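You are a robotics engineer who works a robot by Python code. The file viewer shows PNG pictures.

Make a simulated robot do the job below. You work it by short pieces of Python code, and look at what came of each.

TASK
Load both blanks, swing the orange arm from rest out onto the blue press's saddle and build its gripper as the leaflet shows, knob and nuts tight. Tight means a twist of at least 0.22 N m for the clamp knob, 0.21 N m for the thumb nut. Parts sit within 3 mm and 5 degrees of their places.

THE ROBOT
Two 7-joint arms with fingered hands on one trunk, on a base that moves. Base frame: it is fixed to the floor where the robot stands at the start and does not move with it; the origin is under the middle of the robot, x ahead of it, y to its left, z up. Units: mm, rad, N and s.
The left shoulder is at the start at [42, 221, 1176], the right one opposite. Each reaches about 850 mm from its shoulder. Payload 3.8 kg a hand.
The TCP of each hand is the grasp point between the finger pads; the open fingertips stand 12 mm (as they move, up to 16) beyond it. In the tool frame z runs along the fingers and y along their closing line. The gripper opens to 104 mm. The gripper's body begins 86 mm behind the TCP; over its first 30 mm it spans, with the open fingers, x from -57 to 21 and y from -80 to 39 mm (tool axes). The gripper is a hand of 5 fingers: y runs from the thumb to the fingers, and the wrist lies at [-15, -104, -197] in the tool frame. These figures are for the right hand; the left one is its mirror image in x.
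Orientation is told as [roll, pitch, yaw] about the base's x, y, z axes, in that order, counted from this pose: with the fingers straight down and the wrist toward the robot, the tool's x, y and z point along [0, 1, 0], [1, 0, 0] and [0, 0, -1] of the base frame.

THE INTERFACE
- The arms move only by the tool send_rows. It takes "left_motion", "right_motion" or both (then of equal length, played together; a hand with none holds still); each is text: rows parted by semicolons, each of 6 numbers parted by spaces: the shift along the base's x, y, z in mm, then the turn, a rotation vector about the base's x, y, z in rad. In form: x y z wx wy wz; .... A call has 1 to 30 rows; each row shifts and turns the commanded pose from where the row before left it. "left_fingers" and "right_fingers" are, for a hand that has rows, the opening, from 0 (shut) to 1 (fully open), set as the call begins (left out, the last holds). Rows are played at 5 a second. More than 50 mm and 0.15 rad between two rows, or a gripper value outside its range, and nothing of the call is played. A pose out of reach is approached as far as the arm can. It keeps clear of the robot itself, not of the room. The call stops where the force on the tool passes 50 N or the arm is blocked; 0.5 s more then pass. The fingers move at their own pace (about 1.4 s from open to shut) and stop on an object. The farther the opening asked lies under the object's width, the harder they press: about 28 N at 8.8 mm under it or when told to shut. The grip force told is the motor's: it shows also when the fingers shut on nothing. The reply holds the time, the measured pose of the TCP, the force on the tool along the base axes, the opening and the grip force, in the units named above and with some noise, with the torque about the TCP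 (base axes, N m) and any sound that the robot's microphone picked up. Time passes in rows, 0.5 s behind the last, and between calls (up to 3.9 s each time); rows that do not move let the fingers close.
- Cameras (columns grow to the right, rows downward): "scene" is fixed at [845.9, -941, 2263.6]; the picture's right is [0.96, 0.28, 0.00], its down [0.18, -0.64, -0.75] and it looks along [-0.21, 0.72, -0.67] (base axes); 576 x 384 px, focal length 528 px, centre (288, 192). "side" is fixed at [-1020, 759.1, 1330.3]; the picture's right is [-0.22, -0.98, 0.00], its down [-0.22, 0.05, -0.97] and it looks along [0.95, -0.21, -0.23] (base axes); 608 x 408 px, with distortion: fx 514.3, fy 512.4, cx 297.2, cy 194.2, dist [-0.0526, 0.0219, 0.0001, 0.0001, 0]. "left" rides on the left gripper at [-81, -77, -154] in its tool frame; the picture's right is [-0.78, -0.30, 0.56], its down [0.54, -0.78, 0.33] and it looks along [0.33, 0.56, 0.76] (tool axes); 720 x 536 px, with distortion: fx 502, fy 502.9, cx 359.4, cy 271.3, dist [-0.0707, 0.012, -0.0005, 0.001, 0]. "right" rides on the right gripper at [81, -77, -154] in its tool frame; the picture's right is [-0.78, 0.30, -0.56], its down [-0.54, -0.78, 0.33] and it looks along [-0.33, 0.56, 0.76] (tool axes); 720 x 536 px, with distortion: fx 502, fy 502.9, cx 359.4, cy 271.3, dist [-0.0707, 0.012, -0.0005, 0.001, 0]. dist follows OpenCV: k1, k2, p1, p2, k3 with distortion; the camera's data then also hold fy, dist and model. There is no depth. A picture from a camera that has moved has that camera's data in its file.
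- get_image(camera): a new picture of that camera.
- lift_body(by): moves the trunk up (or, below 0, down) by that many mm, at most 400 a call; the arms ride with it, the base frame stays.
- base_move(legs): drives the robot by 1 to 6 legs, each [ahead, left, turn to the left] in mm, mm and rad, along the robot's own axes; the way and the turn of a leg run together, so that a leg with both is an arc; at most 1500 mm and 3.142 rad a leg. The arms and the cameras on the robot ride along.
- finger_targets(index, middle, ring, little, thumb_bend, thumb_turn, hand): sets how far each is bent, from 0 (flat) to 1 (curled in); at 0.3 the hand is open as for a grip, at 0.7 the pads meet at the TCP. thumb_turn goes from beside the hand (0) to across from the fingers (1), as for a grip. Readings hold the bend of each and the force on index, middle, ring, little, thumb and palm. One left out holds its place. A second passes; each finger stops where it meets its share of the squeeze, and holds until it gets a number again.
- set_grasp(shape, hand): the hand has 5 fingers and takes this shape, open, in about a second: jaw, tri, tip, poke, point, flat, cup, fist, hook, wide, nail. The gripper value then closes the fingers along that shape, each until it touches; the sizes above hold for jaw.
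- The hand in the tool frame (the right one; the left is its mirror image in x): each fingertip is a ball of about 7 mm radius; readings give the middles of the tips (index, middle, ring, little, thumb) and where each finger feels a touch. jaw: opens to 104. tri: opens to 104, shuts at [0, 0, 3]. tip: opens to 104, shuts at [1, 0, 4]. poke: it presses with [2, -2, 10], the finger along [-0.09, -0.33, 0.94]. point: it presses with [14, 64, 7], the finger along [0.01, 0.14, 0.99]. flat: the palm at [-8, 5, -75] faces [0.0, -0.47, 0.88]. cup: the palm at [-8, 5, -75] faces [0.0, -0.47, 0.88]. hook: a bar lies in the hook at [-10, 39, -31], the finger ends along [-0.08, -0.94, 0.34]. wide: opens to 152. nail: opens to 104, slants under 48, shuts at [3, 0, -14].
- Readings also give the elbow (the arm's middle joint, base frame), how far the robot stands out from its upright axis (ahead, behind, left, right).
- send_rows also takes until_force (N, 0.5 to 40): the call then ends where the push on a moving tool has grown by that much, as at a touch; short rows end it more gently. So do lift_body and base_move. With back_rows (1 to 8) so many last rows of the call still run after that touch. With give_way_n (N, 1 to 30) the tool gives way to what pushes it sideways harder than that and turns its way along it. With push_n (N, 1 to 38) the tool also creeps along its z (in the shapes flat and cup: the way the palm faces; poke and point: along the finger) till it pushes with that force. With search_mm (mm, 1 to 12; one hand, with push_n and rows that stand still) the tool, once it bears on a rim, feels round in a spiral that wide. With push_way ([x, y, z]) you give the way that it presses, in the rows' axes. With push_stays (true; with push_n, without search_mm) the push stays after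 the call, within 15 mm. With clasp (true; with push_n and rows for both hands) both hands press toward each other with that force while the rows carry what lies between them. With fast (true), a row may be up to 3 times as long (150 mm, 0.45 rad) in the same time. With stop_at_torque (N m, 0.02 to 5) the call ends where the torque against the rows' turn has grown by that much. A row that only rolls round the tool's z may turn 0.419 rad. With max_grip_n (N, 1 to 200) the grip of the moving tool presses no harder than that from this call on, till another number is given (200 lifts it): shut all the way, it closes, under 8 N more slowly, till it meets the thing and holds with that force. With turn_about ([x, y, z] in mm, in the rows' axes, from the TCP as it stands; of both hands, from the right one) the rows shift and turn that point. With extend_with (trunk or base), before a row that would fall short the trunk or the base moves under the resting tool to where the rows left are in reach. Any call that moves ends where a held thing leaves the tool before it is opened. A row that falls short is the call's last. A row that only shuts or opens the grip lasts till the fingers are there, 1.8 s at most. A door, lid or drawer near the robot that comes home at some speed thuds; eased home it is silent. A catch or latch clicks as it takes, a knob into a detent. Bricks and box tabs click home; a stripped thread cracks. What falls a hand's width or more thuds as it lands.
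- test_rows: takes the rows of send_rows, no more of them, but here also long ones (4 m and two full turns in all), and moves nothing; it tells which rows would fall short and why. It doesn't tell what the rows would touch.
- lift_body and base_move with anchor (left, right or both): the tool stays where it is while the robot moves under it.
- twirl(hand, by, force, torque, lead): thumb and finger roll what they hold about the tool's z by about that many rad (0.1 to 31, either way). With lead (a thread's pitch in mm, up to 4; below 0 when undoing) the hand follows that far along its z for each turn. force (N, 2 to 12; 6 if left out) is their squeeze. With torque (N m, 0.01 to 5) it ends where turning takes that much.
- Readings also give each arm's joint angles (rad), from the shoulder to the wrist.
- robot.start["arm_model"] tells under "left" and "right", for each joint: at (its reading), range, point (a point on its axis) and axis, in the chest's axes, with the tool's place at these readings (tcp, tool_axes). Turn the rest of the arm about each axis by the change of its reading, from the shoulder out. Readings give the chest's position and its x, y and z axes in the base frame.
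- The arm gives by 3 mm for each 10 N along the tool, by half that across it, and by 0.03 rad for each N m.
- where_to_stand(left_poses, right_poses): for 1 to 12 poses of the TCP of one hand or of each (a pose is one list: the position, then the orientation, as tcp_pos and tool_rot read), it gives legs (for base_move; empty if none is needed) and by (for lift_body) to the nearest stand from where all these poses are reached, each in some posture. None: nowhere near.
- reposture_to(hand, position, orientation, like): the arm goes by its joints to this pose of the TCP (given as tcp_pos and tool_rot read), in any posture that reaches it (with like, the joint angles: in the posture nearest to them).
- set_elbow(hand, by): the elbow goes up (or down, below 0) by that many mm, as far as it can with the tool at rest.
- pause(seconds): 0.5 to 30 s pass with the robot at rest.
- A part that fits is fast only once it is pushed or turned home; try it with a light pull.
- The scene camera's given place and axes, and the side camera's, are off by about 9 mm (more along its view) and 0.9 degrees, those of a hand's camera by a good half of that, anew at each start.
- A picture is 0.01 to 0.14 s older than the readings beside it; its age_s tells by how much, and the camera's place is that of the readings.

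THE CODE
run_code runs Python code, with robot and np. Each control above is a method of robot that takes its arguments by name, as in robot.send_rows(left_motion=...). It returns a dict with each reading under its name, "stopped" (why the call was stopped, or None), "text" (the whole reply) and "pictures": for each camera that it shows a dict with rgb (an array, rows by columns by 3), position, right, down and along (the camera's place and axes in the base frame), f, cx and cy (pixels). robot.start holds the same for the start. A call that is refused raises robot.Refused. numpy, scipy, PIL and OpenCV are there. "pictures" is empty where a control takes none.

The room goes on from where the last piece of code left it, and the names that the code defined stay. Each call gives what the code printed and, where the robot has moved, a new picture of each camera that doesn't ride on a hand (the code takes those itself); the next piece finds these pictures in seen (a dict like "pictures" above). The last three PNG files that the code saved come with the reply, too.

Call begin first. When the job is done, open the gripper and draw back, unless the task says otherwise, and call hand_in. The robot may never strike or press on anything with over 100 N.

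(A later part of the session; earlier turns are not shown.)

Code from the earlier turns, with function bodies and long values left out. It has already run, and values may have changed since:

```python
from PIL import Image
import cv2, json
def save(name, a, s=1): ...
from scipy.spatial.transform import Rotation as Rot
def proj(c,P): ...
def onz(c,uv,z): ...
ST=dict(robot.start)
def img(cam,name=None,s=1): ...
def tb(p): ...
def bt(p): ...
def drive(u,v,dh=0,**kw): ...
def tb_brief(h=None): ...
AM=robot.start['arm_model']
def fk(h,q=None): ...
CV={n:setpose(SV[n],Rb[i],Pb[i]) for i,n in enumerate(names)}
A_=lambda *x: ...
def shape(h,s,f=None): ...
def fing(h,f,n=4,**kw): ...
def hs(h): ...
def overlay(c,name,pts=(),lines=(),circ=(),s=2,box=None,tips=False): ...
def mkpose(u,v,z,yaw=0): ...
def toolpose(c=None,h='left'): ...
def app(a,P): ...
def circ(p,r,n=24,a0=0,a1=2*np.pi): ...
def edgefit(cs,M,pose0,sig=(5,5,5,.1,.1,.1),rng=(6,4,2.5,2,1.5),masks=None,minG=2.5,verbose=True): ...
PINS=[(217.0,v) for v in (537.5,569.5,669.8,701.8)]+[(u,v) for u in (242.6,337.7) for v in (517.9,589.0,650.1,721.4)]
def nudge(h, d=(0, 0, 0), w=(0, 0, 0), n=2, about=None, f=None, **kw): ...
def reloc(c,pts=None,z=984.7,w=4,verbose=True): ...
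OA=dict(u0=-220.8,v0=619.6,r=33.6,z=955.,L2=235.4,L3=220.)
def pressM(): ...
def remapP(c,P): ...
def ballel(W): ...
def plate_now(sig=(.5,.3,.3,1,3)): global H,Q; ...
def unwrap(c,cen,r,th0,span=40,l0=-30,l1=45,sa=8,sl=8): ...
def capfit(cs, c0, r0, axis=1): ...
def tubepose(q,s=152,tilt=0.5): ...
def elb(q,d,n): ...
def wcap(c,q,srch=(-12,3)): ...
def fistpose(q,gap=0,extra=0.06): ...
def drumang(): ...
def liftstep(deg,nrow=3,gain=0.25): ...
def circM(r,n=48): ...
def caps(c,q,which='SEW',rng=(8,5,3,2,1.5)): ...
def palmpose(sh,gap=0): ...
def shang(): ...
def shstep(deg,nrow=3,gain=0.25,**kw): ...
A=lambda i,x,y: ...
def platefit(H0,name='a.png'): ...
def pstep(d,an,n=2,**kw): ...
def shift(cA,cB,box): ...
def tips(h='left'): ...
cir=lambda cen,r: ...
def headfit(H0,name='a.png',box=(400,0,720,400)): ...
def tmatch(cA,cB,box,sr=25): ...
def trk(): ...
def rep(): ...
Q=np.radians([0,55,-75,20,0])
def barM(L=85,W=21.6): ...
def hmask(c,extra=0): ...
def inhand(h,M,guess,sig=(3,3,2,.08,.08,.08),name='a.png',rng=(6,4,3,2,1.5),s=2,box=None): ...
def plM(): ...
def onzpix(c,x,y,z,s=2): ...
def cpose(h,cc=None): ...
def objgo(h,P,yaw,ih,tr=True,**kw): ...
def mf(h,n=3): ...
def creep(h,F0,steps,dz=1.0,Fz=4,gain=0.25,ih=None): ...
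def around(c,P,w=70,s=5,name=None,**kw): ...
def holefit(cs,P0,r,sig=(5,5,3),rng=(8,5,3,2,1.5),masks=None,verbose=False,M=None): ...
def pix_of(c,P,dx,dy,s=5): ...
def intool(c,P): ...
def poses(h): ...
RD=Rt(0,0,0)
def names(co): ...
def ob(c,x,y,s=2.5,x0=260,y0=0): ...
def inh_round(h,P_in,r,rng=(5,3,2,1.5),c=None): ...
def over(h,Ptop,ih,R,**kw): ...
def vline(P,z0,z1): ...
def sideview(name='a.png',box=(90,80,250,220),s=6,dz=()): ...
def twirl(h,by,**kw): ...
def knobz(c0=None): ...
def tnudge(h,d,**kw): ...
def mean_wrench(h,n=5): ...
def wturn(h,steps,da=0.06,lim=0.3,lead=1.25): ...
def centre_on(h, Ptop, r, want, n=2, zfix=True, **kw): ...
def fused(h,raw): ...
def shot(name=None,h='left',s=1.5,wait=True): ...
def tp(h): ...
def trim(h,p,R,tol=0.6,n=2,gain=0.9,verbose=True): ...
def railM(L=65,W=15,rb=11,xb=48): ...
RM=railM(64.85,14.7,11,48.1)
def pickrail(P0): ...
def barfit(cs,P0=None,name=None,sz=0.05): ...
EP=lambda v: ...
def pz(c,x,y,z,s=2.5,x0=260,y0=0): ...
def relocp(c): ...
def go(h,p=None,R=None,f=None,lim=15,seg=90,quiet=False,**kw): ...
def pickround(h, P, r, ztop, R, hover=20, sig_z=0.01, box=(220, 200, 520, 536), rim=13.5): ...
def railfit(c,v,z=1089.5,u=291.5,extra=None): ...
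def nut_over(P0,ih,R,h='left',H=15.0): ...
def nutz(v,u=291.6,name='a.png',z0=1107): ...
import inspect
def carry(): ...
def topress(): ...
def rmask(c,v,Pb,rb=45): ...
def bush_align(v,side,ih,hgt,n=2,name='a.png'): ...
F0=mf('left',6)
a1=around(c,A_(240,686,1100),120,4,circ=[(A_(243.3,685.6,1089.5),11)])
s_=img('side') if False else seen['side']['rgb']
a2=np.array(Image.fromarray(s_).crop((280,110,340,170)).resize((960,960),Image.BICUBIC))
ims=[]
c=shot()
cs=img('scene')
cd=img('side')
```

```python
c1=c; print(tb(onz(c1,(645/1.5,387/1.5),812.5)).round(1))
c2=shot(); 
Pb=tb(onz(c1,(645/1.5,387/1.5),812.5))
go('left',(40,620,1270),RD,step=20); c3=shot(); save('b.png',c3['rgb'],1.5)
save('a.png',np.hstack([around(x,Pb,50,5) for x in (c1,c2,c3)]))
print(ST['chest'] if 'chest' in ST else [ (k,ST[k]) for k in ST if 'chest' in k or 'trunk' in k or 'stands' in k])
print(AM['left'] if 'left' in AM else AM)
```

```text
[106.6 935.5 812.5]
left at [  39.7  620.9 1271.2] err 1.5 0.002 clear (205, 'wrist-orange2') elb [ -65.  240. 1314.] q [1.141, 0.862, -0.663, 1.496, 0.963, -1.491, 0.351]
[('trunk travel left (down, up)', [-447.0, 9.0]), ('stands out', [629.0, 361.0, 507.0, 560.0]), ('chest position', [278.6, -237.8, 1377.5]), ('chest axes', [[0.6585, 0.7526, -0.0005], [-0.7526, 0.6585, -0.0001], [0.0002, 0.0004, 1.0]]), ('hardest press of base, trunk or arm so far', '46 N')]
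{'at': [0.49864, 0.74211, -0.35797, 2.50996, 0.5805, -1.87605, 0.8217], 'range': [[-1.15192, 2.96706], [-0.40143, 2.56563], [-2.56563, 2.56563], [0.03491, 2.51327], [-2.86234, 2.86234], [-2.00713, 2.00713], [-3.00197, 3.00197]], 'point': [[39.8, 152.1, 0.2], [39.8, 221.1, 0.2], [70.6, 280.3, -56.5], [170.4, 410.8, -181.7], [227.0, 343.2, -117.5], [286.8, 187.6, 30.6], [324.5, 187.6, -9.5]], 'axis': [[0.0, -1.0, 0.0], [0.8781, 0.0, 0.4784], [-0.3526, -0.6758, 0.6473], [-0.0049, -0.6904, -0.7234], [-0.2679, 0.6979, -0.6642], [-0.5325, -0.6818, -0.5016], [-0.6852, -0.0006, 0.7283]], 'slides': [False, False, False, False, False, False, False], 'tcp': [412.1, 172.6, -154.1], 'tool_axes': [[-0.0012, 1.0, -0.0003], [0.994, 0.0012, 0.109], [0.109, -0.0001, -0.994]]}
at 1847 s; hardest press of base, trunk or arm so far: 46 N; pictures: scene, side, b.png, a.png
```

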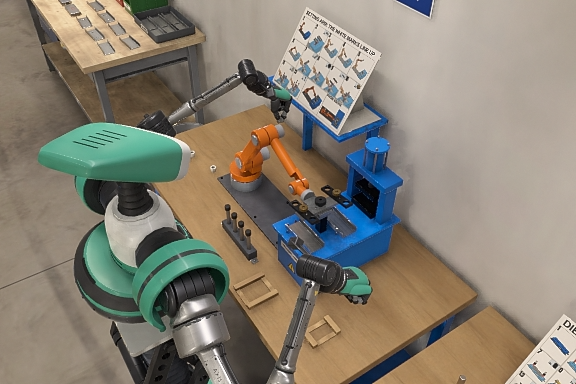

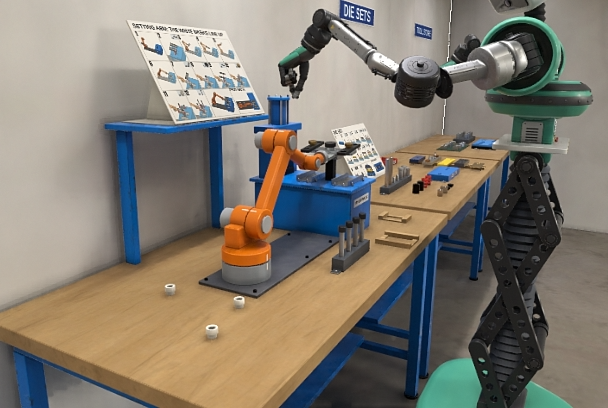

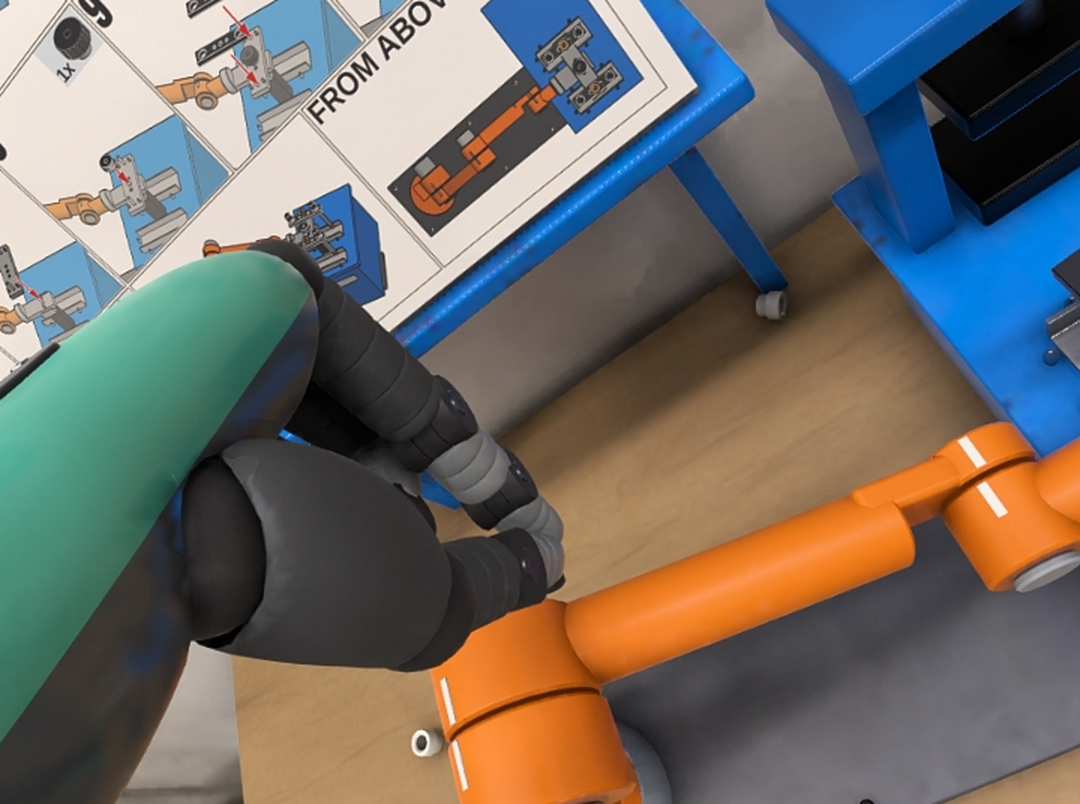

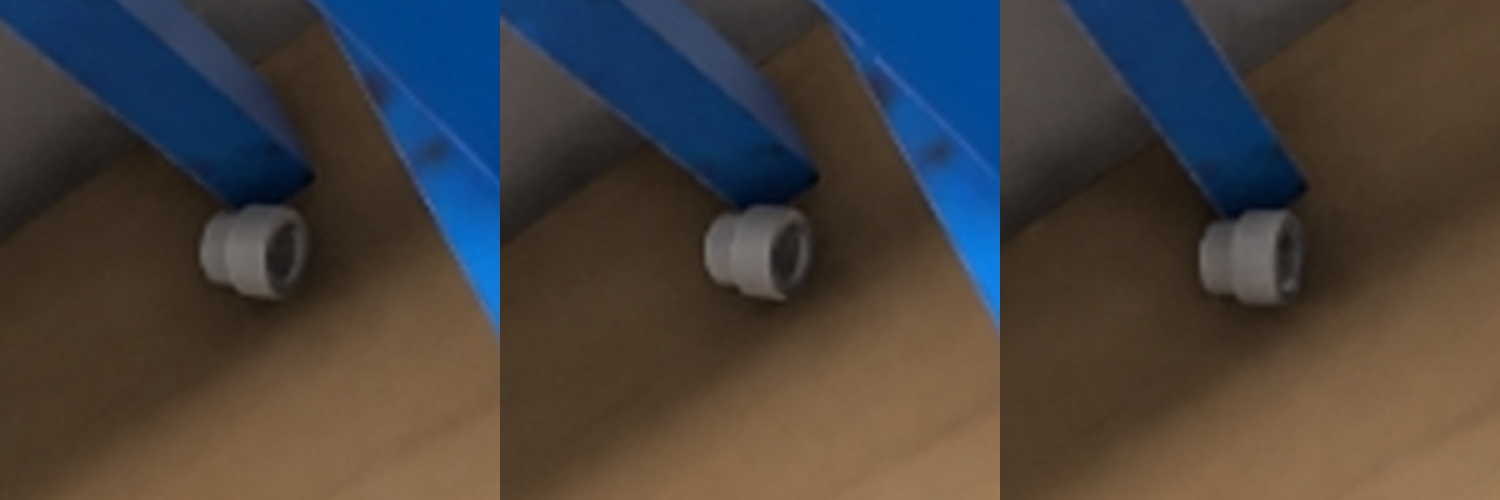

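```python
CV['f1']=c1; CV['f3']=c3
go('left',(128,453,1260),RD,step=30); shape('left','tri',0.45); print(ST['left_fingertips'],ST['left_width'])
drive(368,10); r=drive(-200,10); r=drive(-200,50); tb_brief('left')
go('left',(-440,470,1050),RD,step=30); c=shot(); 
BS=[A_(-365.9,541.8,821),A_(-508.9,512,821),A_(-391.8,731,821)]
overlay(c,'a.png',circ=[(b,12.5) for b in BS],s=1.5);
```

```text
left at [ 127.7  452.3 1258.5] err 1.7 0.003 clear (284, 'wrist-orange2') elb [-121.  156. 1318.] q [0.862, 1.18, -0.545, 2.281, 1.08, -1.597, 0.855]
[[-7.9, 29.7, 3.8], [8.3, 30.6, 3.6], [24.7, -7.7, -55.0], [36.3, -8.3, -62.1], [-0.4, -30.6, 3.2]] 46.7
drive (array([370.408,  11.21 ]), np.float64(-0.003338668851224358)) None
drive (array([-202.94 ,    9.051]), np.float64(-0.009338668851224363)) None
drive (array([-204.104,   49.675]), np.float64(-0.008338668851224362)) None
left p [-438.804  474.357 1255.6  ] F [ 0.331  0.686 -0.4  ] M [-0.013  0.015  0.02 ] w 46.7 g 0.1 elb [-682.947  178.213 1316.6  ] q [0.864, 1.176, -0.546, 2.278, 1.08, -1.6, 0.853] stop None
left at [-439.6  469.6 1050.5] err 0.8 0.009 clear (257, 'cam-orange0') elb [-685.  133. 1277.] q [0.415, 1.208, -0.763, 2.211, 0.586, -1.131, 0.995]
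at 1865 s; hardest press of base, trunk or arm so far: 46 N; pictures: scene, side, a.png
```

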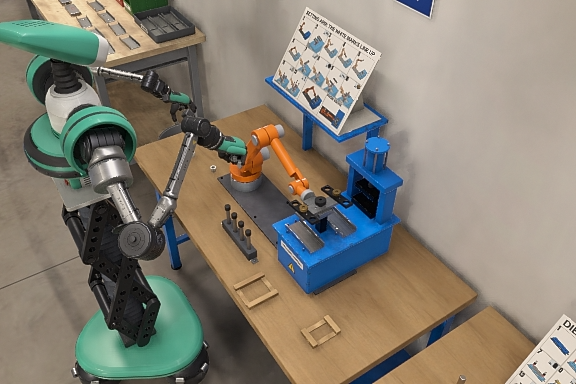

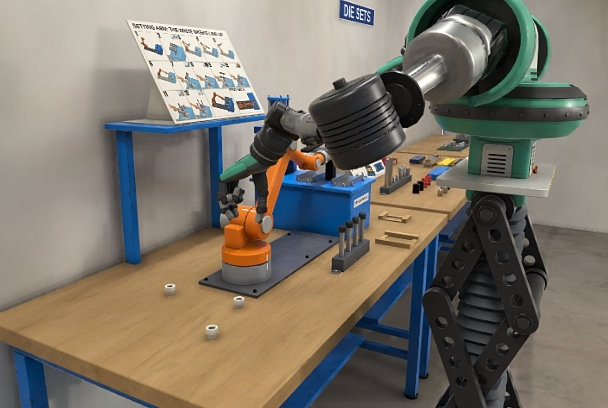

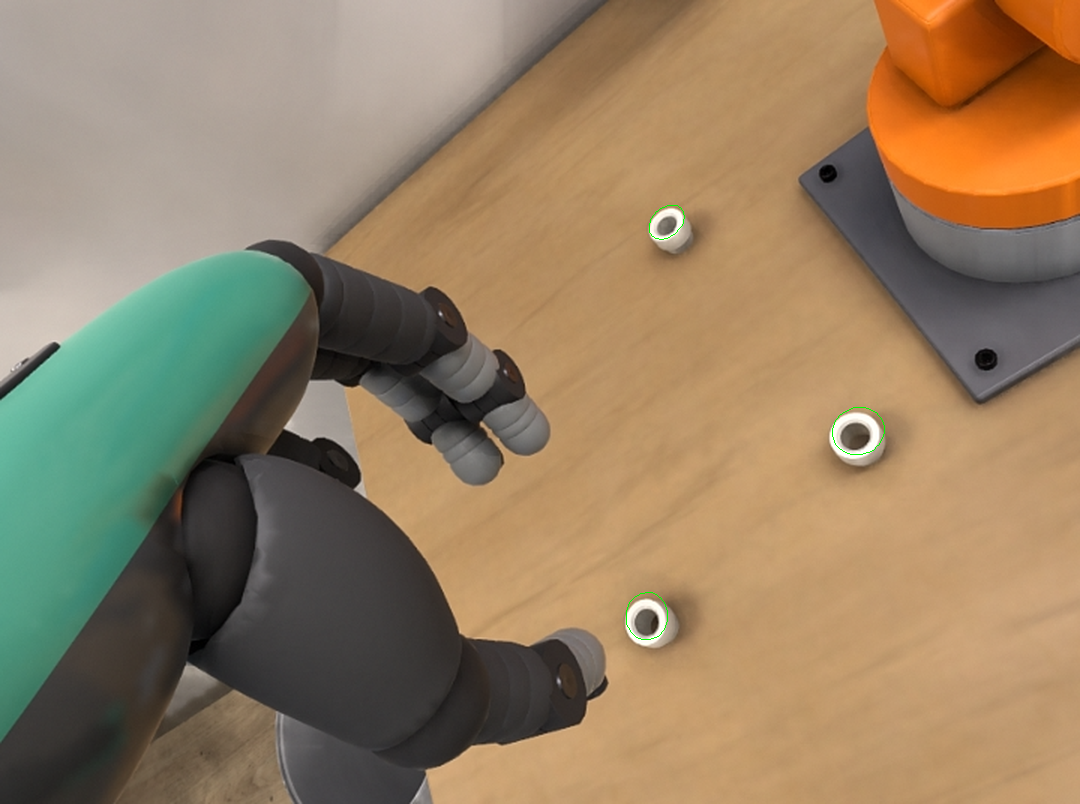

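```python
BS=[holefit([c],b,12.2,sig=(6,6,.01),rng=(6,4,2,1.5)) for b in BS]; print(np.round(BS,1))
B=BS[1]
go('left',B+A_(0,-20,120),RD,step=25); go('left',B+A_(0,0,45),RD,step=15,quiet=True)
P,it=pickround('left',B,12.0,-1.2,RD,rim=12.5)
```

```text
[[-368.7  541.1  821. ]
 [-511.1  509.8  821. ]
 [-393.1  729.9  821. ]]
left at [-512.2  488.9  938.6] err 2.8 0.006 clear (217, 'cam-orange0') elb [-684.  126. 1259.] q [0.318, 1.196, -0.862, 1.878, 0.49, -0.754, 0.949]
[-510.7  509.9  821. ] [  0.8   0.9 -19.1]
left p [-510.1  509.9  818.7] F [-0.4 -0.1  0.1] M [ 0.04  0.   -0.01] w 46.5 g 0.0 ff [0.1, 0.0, 0.1, 0.0, 0.1, 0.0] stop None
[-510.8  509.   821. ] in tool [ 0.7  0.1 -1.9]
at 1873 s; hardest press of base, trunk or arm so far: 46 N; pictures: scene, side, a.png
```

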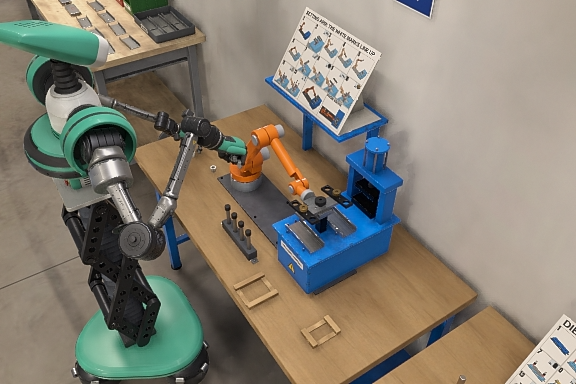

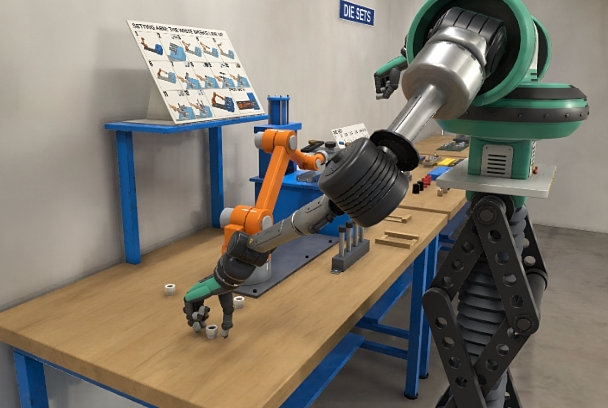

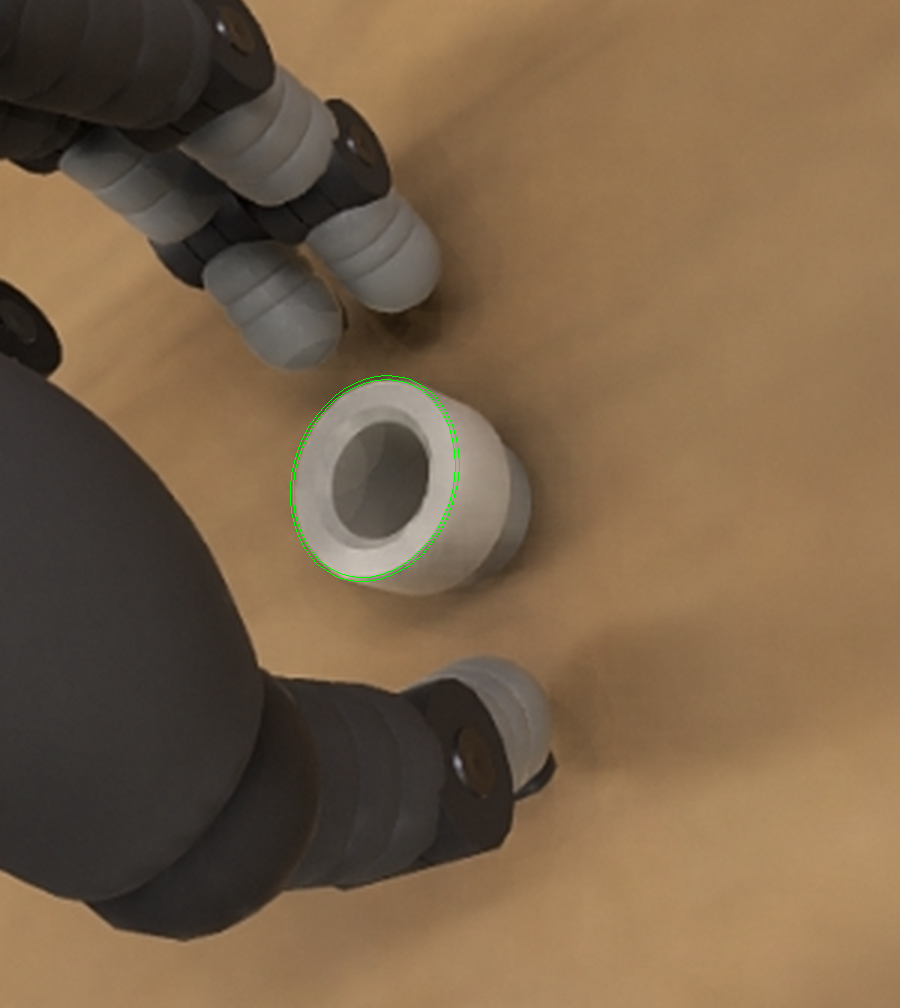

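```python
def bushview(c,Pb,name='a.png',extra=()):
    a1=around(c,Pb-A_(0,0,8),55,7); a2=around(c,Pb-A_(0,0,8),55,7,circ=[(Pb,12),(Pb-A_(0,0,1.5),7.2),(Pb-A_(0,0,12),12.5),(Pb-A_(0,0,20.5),10)]+list(extra)); save(name,np.hstack([a1,a2]))
def bushin(ih,c=None,h='left',rng=(4,3,2,1.5)):
    c=shot(None,h) if c is None else c
    P0=app(toolpose(c),[ih])[0]; P=holefit([c],P0,0,sig=(3,3,.01),rng=rng,M=circ((0,0,-1.5),7.2,32)); return intool(c,P),P,c
tnudge('left',(it-A_(0,0.7,-1.5))*A_(1,1,0)); c=shot(); it,P,c=bushin(it,c); print(it.round(1),P.round(1)); it=intool(c,holefit([c],A_(P[0],P[1],821),12,sig=(3,3,.01),rng=(3,2,1.5))); print(it.round(1))
fing('left',0.0,n=10,max_grip_n=3); hs('left'); print(ST['left_fingertips'],ST['left_touch'])
r=nudge('left',(0,0,30),n=6); hs('left')
ih,Pb,c=bushin(it); print(ih.round(2),ST['left_fingertips'],ST['left_touch']); bushview(c,Pb)
```

```text
[ 0.2  1.  -1.9] [-510.3  509.7  820.6]
[-0.1  0.8 -2.4]
left p [-510.2  508.6  818.3] F [-0.3  0.4 -0.8] M [-0.03 -0.05  0.  ] w 17.1 g 2.6 ff [1.8, 2.1, 0.0, 0.0, 4.0, 0.0] stop None
[[-9.5, 14.5, 3.7], [8.3, 14.6, 4.2], [24.4, -5.9, -61.3], [37.4, -6.5, -65.5], [-1.2, -18.7, 3.5]] [[-6.0, 9.9, 5.5], [5.7, 10.0, 3.7], None, None, [0.6, -13.8, 3.2]]
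left p [-511.7  508.3  849.5] F [ 0.1 -0.4 -0.6] M [0.   0.03 0.  ] w 17.1 g 2.8 ff [1.9, 2.0, 0.0, 0.0, 3.9, 0.0] stop None
[-0.29  0.74 -2.36] [[-9.5, 14.5, 3.7], [8.3, 14.6, 4.2], [24.4, -5.9, -61.3], [37.4, -6.5, -65.5], [-1.2, -18.7, 3.5]] [[-5.7, 9.9, 4.0], [6.1, 9.8, 3.6], None, None, [0.0, -12.9, 2.6]]
at 1880 s; hardest press of base, trunk or arm so far: 46 N; pictures: scene, side, a.png
```

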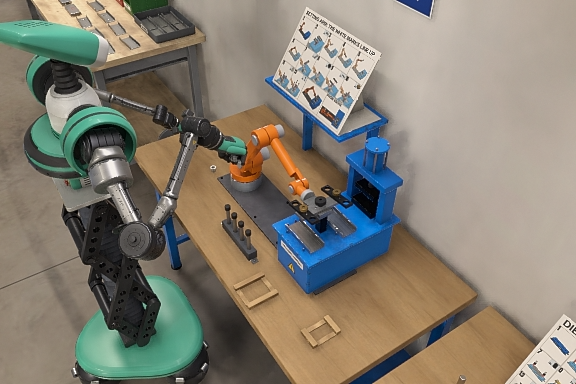

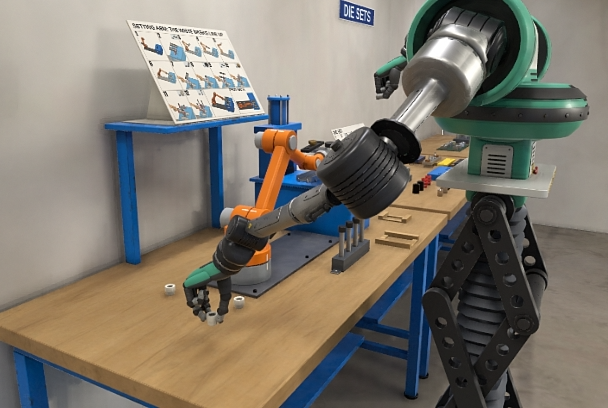

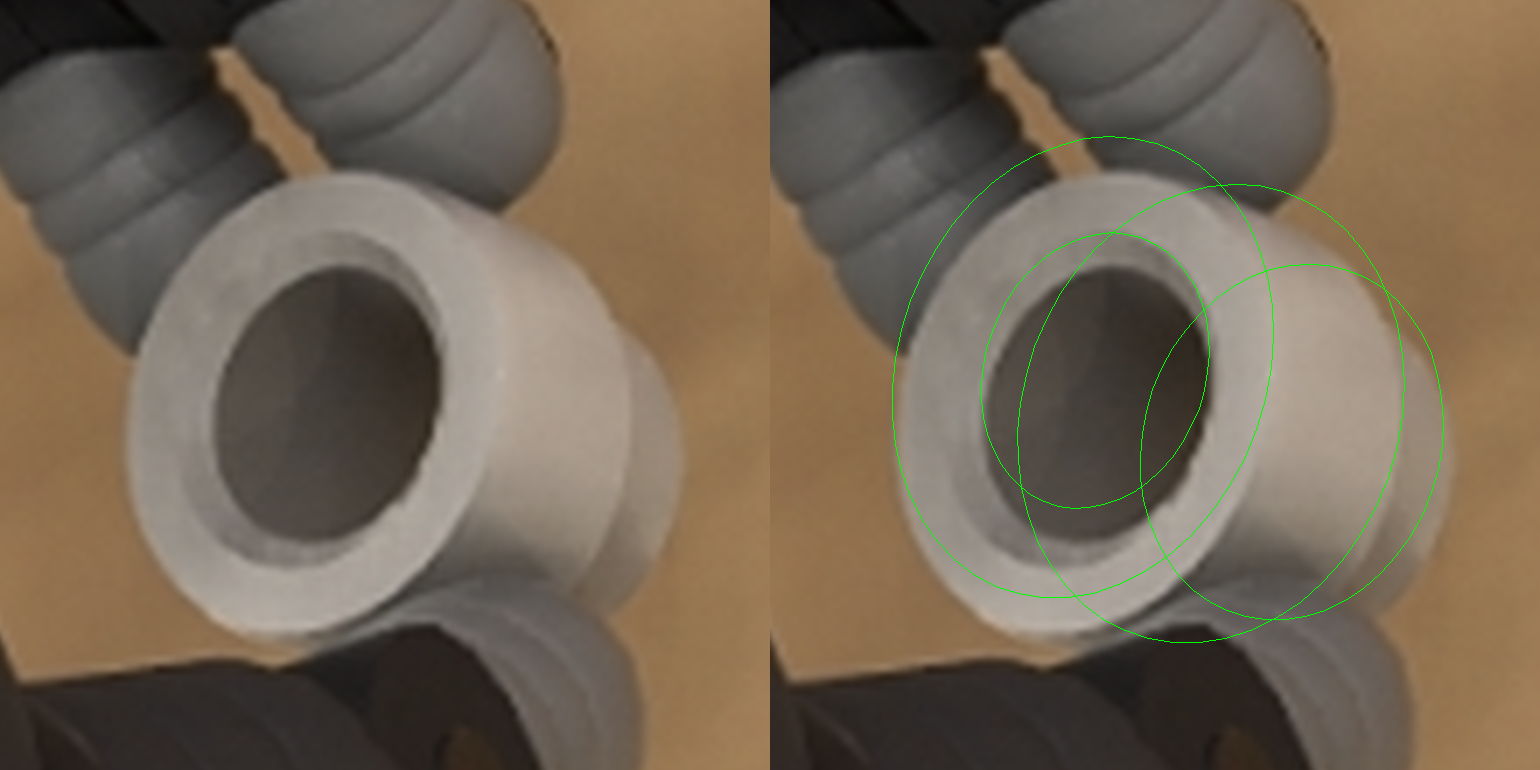

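```python
a_c=np.radians(-43)  # direction toward the left camera in table frame for RD
BM=np.vstack([circ((0,0,0),12.1,28),circ((0,0,-1.5),7.2,28),circ((0,0,-12),12.4,10,a_c,a_c+1.3),circ((0,0,-20.5),10,10,a_c-0.2,a_c+0.9)])
def bushfit(ih,c=None,h='left',rng=(3,2,1.5),tilt=0.05,sz=0.01,verbose=True):
    c=shot(None,h) if c is None else c
    P0=app(toolpose(c),[ih])[0]; po=edgefit([c],BM,(np.eye(3),P0),sig=(3,3,sz,tilt,tilt,1e-4),rng=rng,verbose=verbose,minG=1.5); return intool(c,po[1]),po,c
def bushview(c,po,name='a.png',extra=()):
    Pb=po[1]; t=np.linspace(0,2*np.pi,33); L=[app(po,np.c_[r*np.cos(t),r*np.sin(t),0*t+z]) for r,z in ((12.1,0),(7.2,-1.5),(12.4,-12),(10,-20.5))]
    a1=around(c,Pb-A_(0,0,8),55,7); a2=around(c,Pb-A_(0,0,8),55,7,lines=L,circ=list(extra)); save(name,np.hstack([a1,a2]))
ih,pb,c=bushfit(A_(0,-1,-2.4),c); print(ih.round(2)); bushview(c,pb)
print(bushfit(A_(0,-1,-2.4),c,sz=3)[0])
```

```text
fit pos [-511.24  507.42  852.19] rpy(deg) [-1.88 -0.54  0.01] n 75 / 76 med 0.24
[ 0.26 -0.98 -2.4 ]
fit pos [-511.56  507.72  851.6 ] rpy(deg) [-1.63 -0.8   0.01] n 74 / 76 med 0.23
[ 0.591 -0.679 -1.818]
at 1880 s; hardest press of base, trunk or arm so far: 46 N; pictures: a.png
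```

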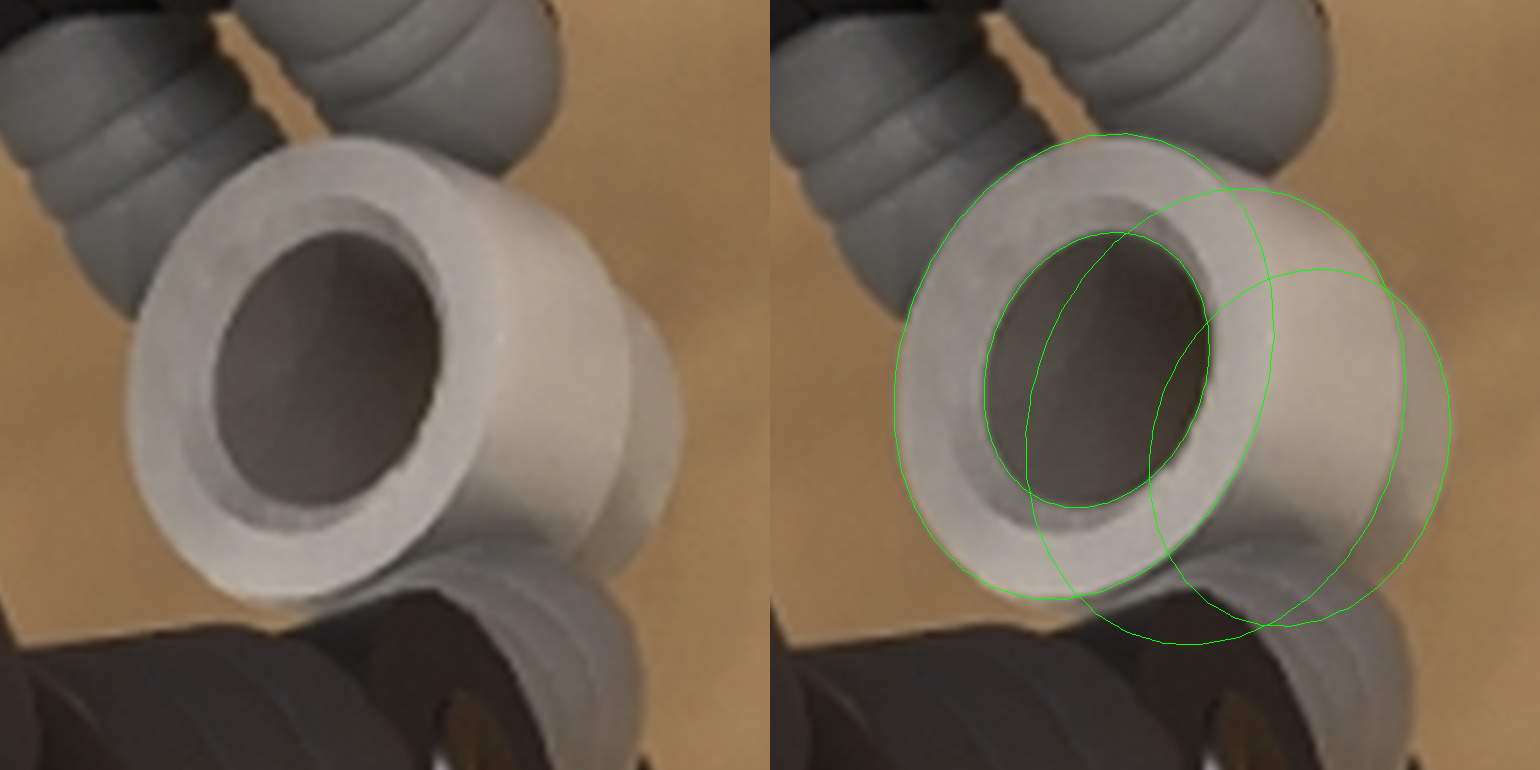

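```python
def bush_state(v,side,ih,c=None,verbose=False):
    c=shot() if c is None else c
    ih,pb,c=bushfit(ih,c,verbose=False)
    m=rmask(c,v,pb[1],36)
    for P_ in BUSHED:
        x,y=proj(c,bt(P_+A_(0,0,7)))[0]; cv2.circle(m,(int(x),int(y)),42,0,-1)
    po=edgefit([c],RM,mkpose(291.6,v,1089.5),sig=(5,5,.03,1e-3,1e-3,.02),rng=(7,5,3,2,1.5),masks=[m],verbose=verbose)
    Hh=app(po,[(48.1*side,0,0)])[0]; S=app(pb,[(0,0,-20.5)])[0]
    print('hole',Hh.round(1),'spigot-hole',(S-Hh).round(1),'top-hole',(pb[1]-Hh).round(1),'ih',ih.round(1),'tilt',np.degrees(Rot.from_matrix(pb[0]).as_rotvec()[:2]).round(1),'w',ST['left_width'])
    return ih,pb,Hh,S,c
def bush_align(v,side,ih,hgt,n=3,name='a.png',tol=0.5):
    for i in range(n+1):
        ih,pb,Hh,S,c=bush_state(v,side,ih,verbose=(i==0)); e=Hh+A_(0,0,hgt)-S
        if (np.linalg.norm(e[:2])<tol and abs(e[2])<1.2) or i==n: break
        r=nudge('left',e,n=max(2,int(np.linalg.norm(e)/6))); assert not r['stopped']
    bushview(c,pb,name,[(Hh,11)])
    return ih,Hh,e
BUSHED=[]
carry(); topress()
go('left',(240,600,1240),RD,step=25,quiet=True)
go('left',(243.3,686,1145),RD,step=15)
ih,Hh,e=bush_align(686,-1,ih,10,n=1); ih,Hh,e=bush_align(686,-1,ih,3.5)
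```

```text
drive (array([-202.176,    9.849]), np.float64(-0.011338668851224365)) None
drive (array([379.448,  14.838]), np.float64(-0.010338668851224364)) None
drive (array([366.481,  29.271]), np.float64(0.009661331148775654)) None
left p [ 118.5  442.6 1238.3] F [ 0.5 -0.6 -1.2] M [-0.01 -0.01  0.  ] w 17.1 g 2.8 ff [1.8, 2.2, 0.0, 0.0, 3.9, 0.0] stop None
left at [ 245.4  687.  1147.7] err 3.6 0.001 clear (125, 'wrist-box3') elb [  63.  306. 1283.] q [1.168, 0.356, -0.967, 1.154, 0.658, -1.265, 0.627]
fit pos [ 291.15  684.95 1089.5 ] rpy(deg) [-0.   -0.   -0.08] n 45 / 276 med 0.50
hole [ 243.1  685.  1089.5] spigot-hole [ 2.2 -0.3 39.2] top-hole [ 1.9  0.3 59.7] ih [ 0.4 -0.7 -2.4] tilt [-1.6 -0.8] w 17.0
hole [ 245.6  689.5 1089.5] spigot-hole [-2.6 -4.5  9.7] top-hole [-2.8 -3.8 30.2] ih [ 0.4 -0.7 -2.4] tilt [-1.8 -0.6] w 17.0
fit pos [ 292.39  687.16 1089.5 ] rpy(deg) [-0.01  0.   -2.47] n 37 / 276 med 0.44
hole [ 244.3  689.2 1089.5] spigot-hole [-1.4 -4.1  9.7] top-hole [-1.7 -3.6 30.2] ih [ 0.5 -0.8 -2.4] tilt [-1.5 -0.9] w 17.0
hole [ 243.4  689.4 1089.5] spigot-hole [0.8 0.4 3.2] top-hole [ 0.6  0.9 23.6] ih [ 0.4 -0.7 -2.4] tilt [-1.6 -0.8] w 17.0
hole [ 244.4  689.1 1089.5] spigot-hole [-1.4  0.   2.8] top-hole [-1.7  0.6 23.3] ih [ 0.4 -0.7 -2.4] tilt [-1.6 -0.8] w 17.0
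hole [ 244.7  689.2 1089.5] spigot-hole [-0.9 -0.4  3.5] top-hole [-1.2  0.1 24. ] ih [ 0.4 -0.7 -2.4] tilt [-1.6 -0.8] w 17.0
at 1907 s; hardest press of base, trunk or arm so far: 46 N; pictures: scene, side, a.png
```

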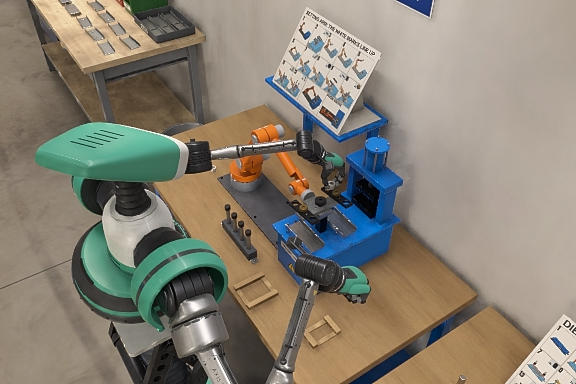

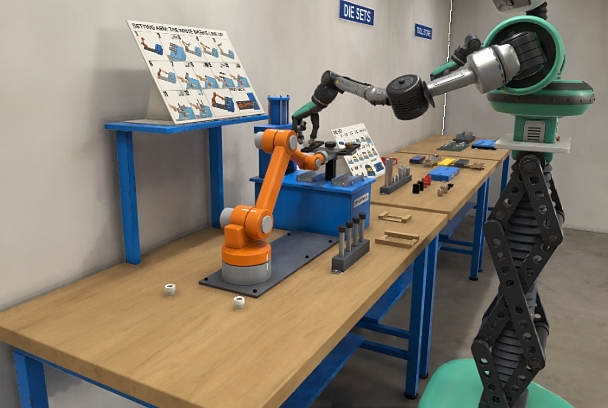

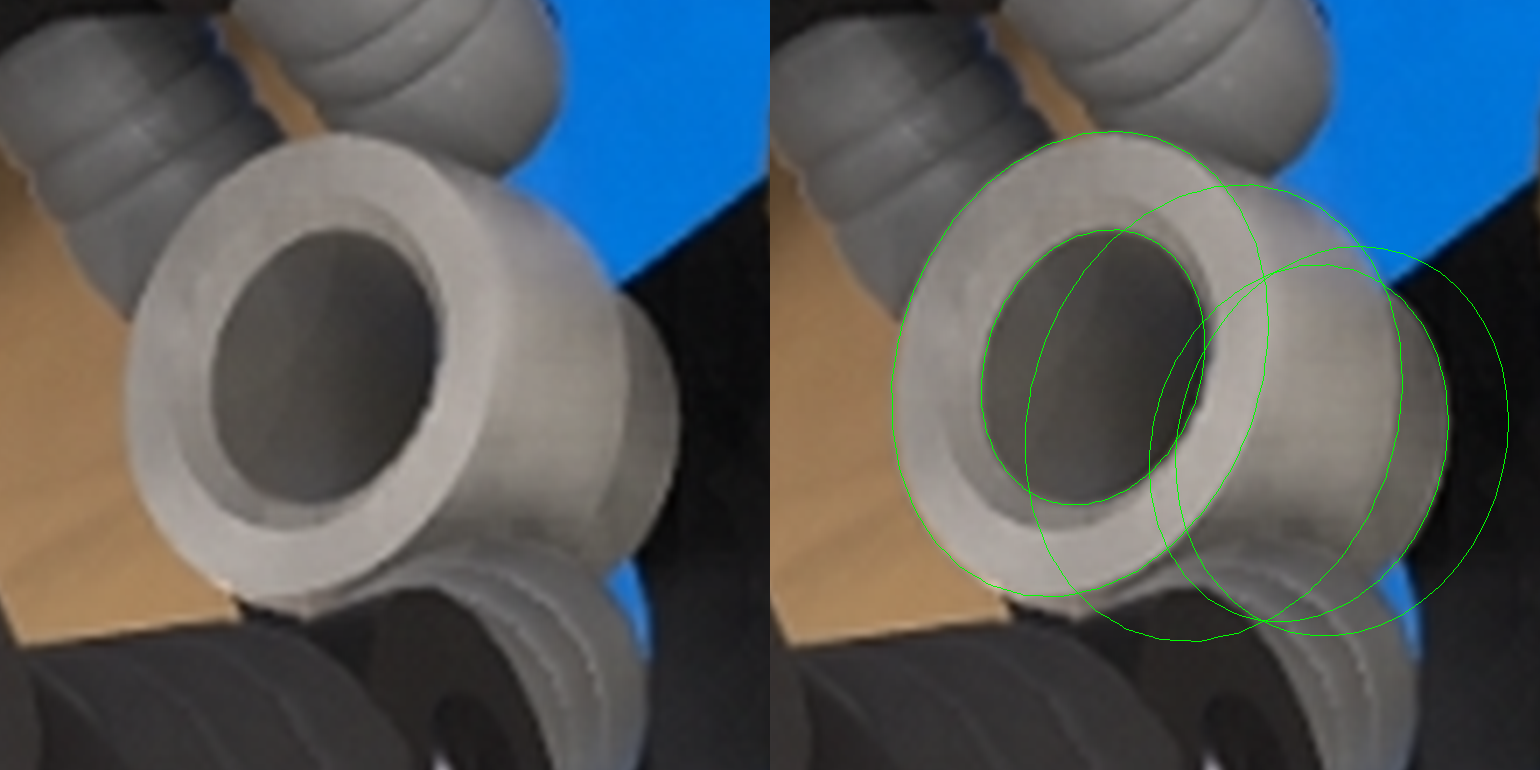

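```python
nudge('left',(0,0,25),n=4); c=shot()
def railL(po): return [app(po,[(-64.85,-14.7,0),(64.85,-14.7,0),(64.85,14.7,0),(-64.85,14.7,0),(-64.85,-14.7,0)])]
overlay(c,'a.png',lines=railL(mkpose(291.6,686,1089.5))+[[(402,496,974.5),(402,885,974.5)],[(183.5,496,974.5),(183.5,885,974.5)]],circ=[(A_(292.3,619.7,1103),18.5)],pts=list(PINS),s=2);
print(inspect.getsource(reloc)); print(PINS)
```

```text
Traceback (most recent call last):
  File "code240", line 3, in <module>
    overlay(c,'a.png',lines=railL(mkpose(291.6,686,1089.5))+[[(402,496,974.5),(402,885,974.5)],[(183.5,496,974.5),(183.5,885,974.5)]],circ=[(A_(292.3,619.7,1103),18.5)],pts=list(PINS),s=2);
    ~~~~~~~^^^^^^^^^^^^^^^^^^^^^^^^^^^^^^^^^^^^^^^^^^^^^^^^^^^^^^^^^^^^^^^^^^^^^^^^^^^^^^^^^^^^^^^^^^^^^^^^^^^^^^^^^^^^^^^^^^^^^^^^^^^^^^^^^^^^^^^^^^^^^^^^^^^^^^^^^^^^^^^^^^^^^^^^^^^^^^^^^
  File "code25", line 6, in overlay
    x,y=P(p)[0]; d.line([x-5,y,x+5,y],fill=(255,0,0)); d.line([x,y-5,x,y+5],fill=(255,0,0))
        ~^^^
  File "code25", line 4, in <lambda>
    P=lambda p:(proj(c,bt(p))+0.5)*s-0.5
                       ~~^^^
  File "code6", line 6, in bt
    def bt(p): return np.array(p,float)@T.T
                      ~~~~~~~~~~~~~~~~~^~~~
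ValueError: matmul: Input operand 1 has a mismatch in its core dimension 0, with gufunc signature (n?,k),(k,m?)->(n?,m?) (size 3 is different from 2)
at 1908 s; hardest press of base, trunk or arm so far: 46 N; pictures: scene, side
```

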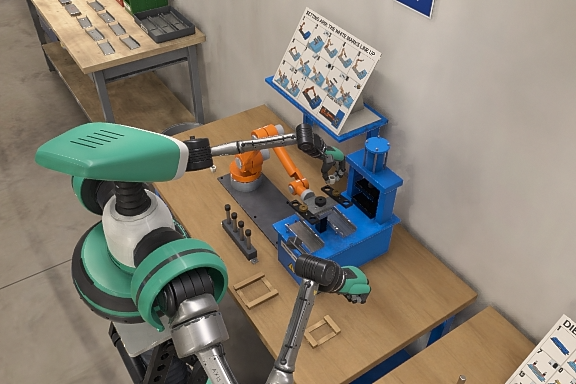

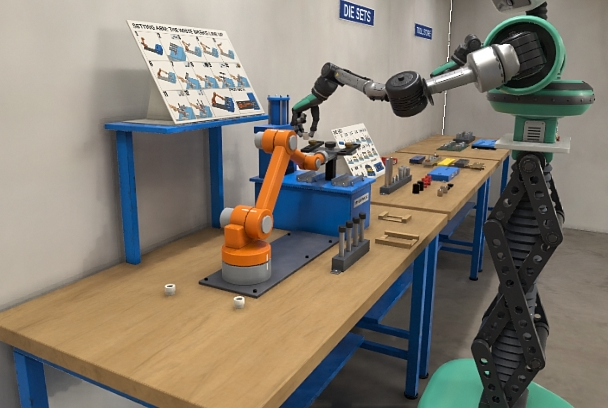

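```python
PIN3=[A_(p[0],p[1],984.7) for p in PINS]
overlay(c,'a.png',lines=railL(mkpose(291.6,686,1089.5))+[[(402,496,974.5),(402,885,974.5)],[(183.5,496,974.5),(183.5,885,974.5)]],circ=[(A_(292.3,619.7,1103),18.5)],pts=PIN3,s=2);
print(PINS)
```

```text
[(217.0, 537.5), (217.0, 569.5), (217.0, 669.8), (217.0, 701.8), (242.6, 517.9), (242.6, 589.0), (242.6, 650.1), (242.6, 721.4), (337.7, 517.9), (337.7, 589.0), (337.7, 650.1), (337.7, 721.4)]
at 1908 s; hardest press of base, trunk or arm so far: 46 N; pictures: a.png
```

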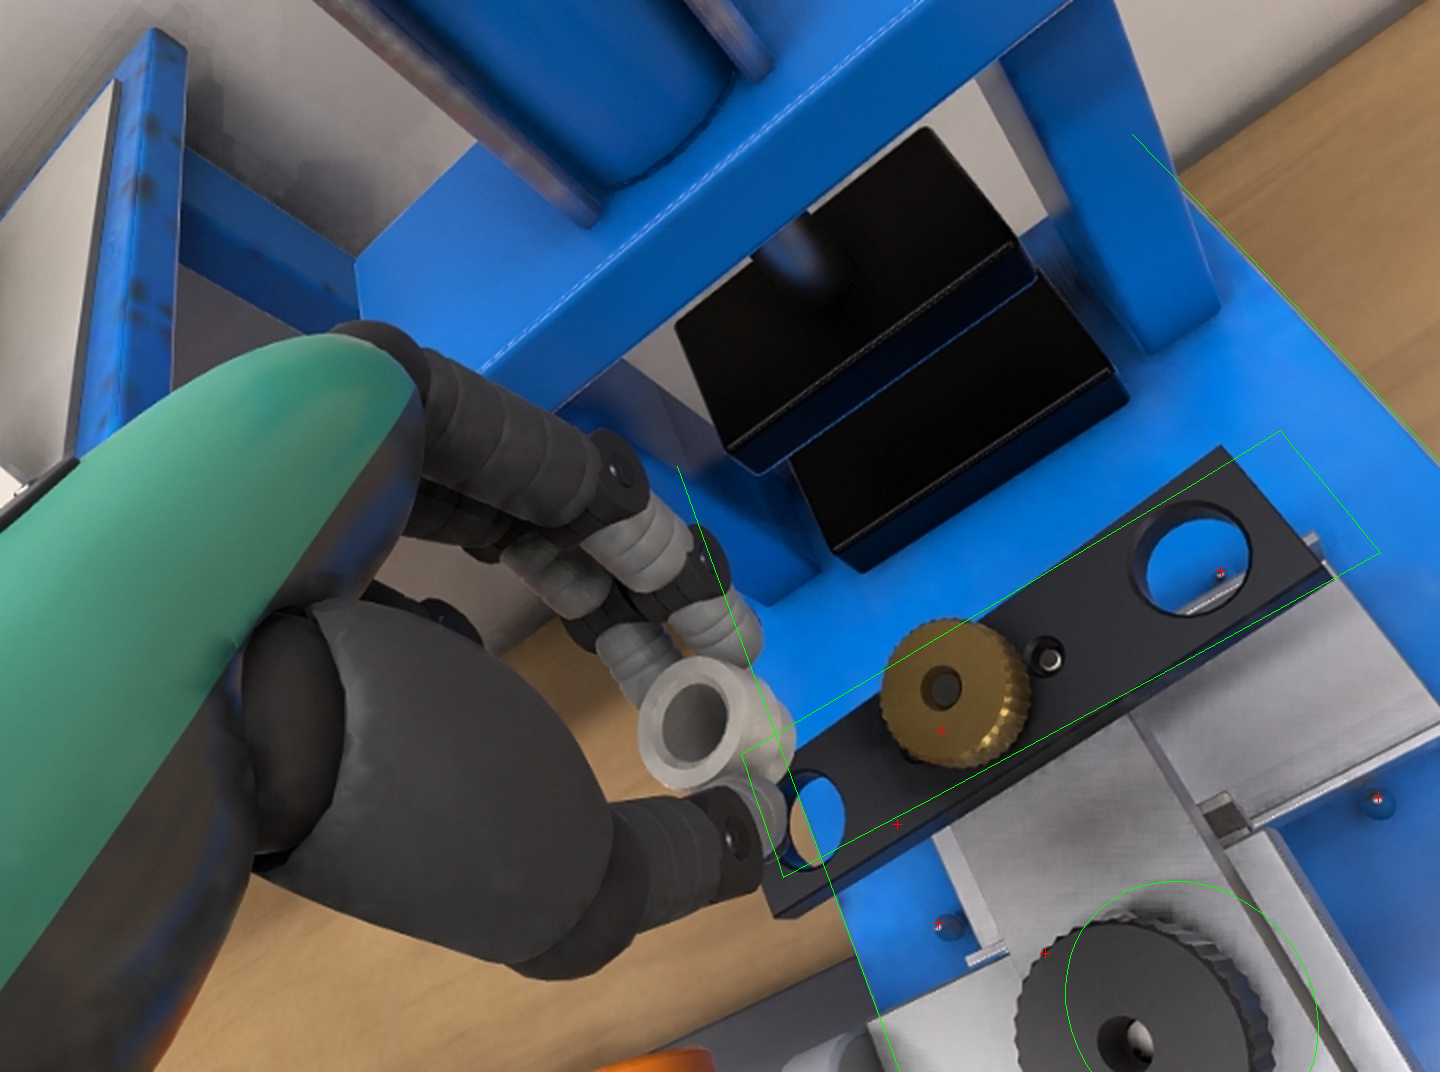

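```python
c0=c
go('left',(240,640,1180),RD,step=15,quiet=True); go('left',(250,570,1190),RD,step=15); c1=shot()
go('left',(170,600,1210),RD,step=15); c2=shot()
L=railL(mkpose(291.6,686,1089.5))+railL(mkpose(291.6,553.5,1089.5))
overlay(c1,'a.png',lines=L,circ=[(A_(292.3,619.7,1103),18.5)],pts=PIN3,s=2);overlay(c2,'b.png',lines=L,circ=[(A_(292.3,619.7,1103),18.5)],pts=PIN3,s=2);
print(Q, OA)
```

```text
left at [ 249.1  568.5 1191.3] err 2.2 0.004 clear (221, 'wrist-orange4') elb [   3.  268. 1269.] q [1.065, 0.592, -0.908, 1.782, 0.688, -1.581, 0.852]
left at [ 169.8  600.7 1210.5] err 0.9 0.004 clear (218, 'wrist-box3') elb [ -29.  253. 1284.] q [1.08, 0.714, -0.827, 1.679, 0.798, -1.487, 0.67]
[ 0.     0.96  -1.309  0.349  0.   ] {'u0': -222.0, 'v0': 619.6, 'r': 30.0, 'z': 950.2, 'L2': 239.8, 'L3': 219.7, 'e': 1.5}
at 1914 s; hardest press of base, trunk or arm so far: 46 N; pictures: scene, side, a.png, b.png
```

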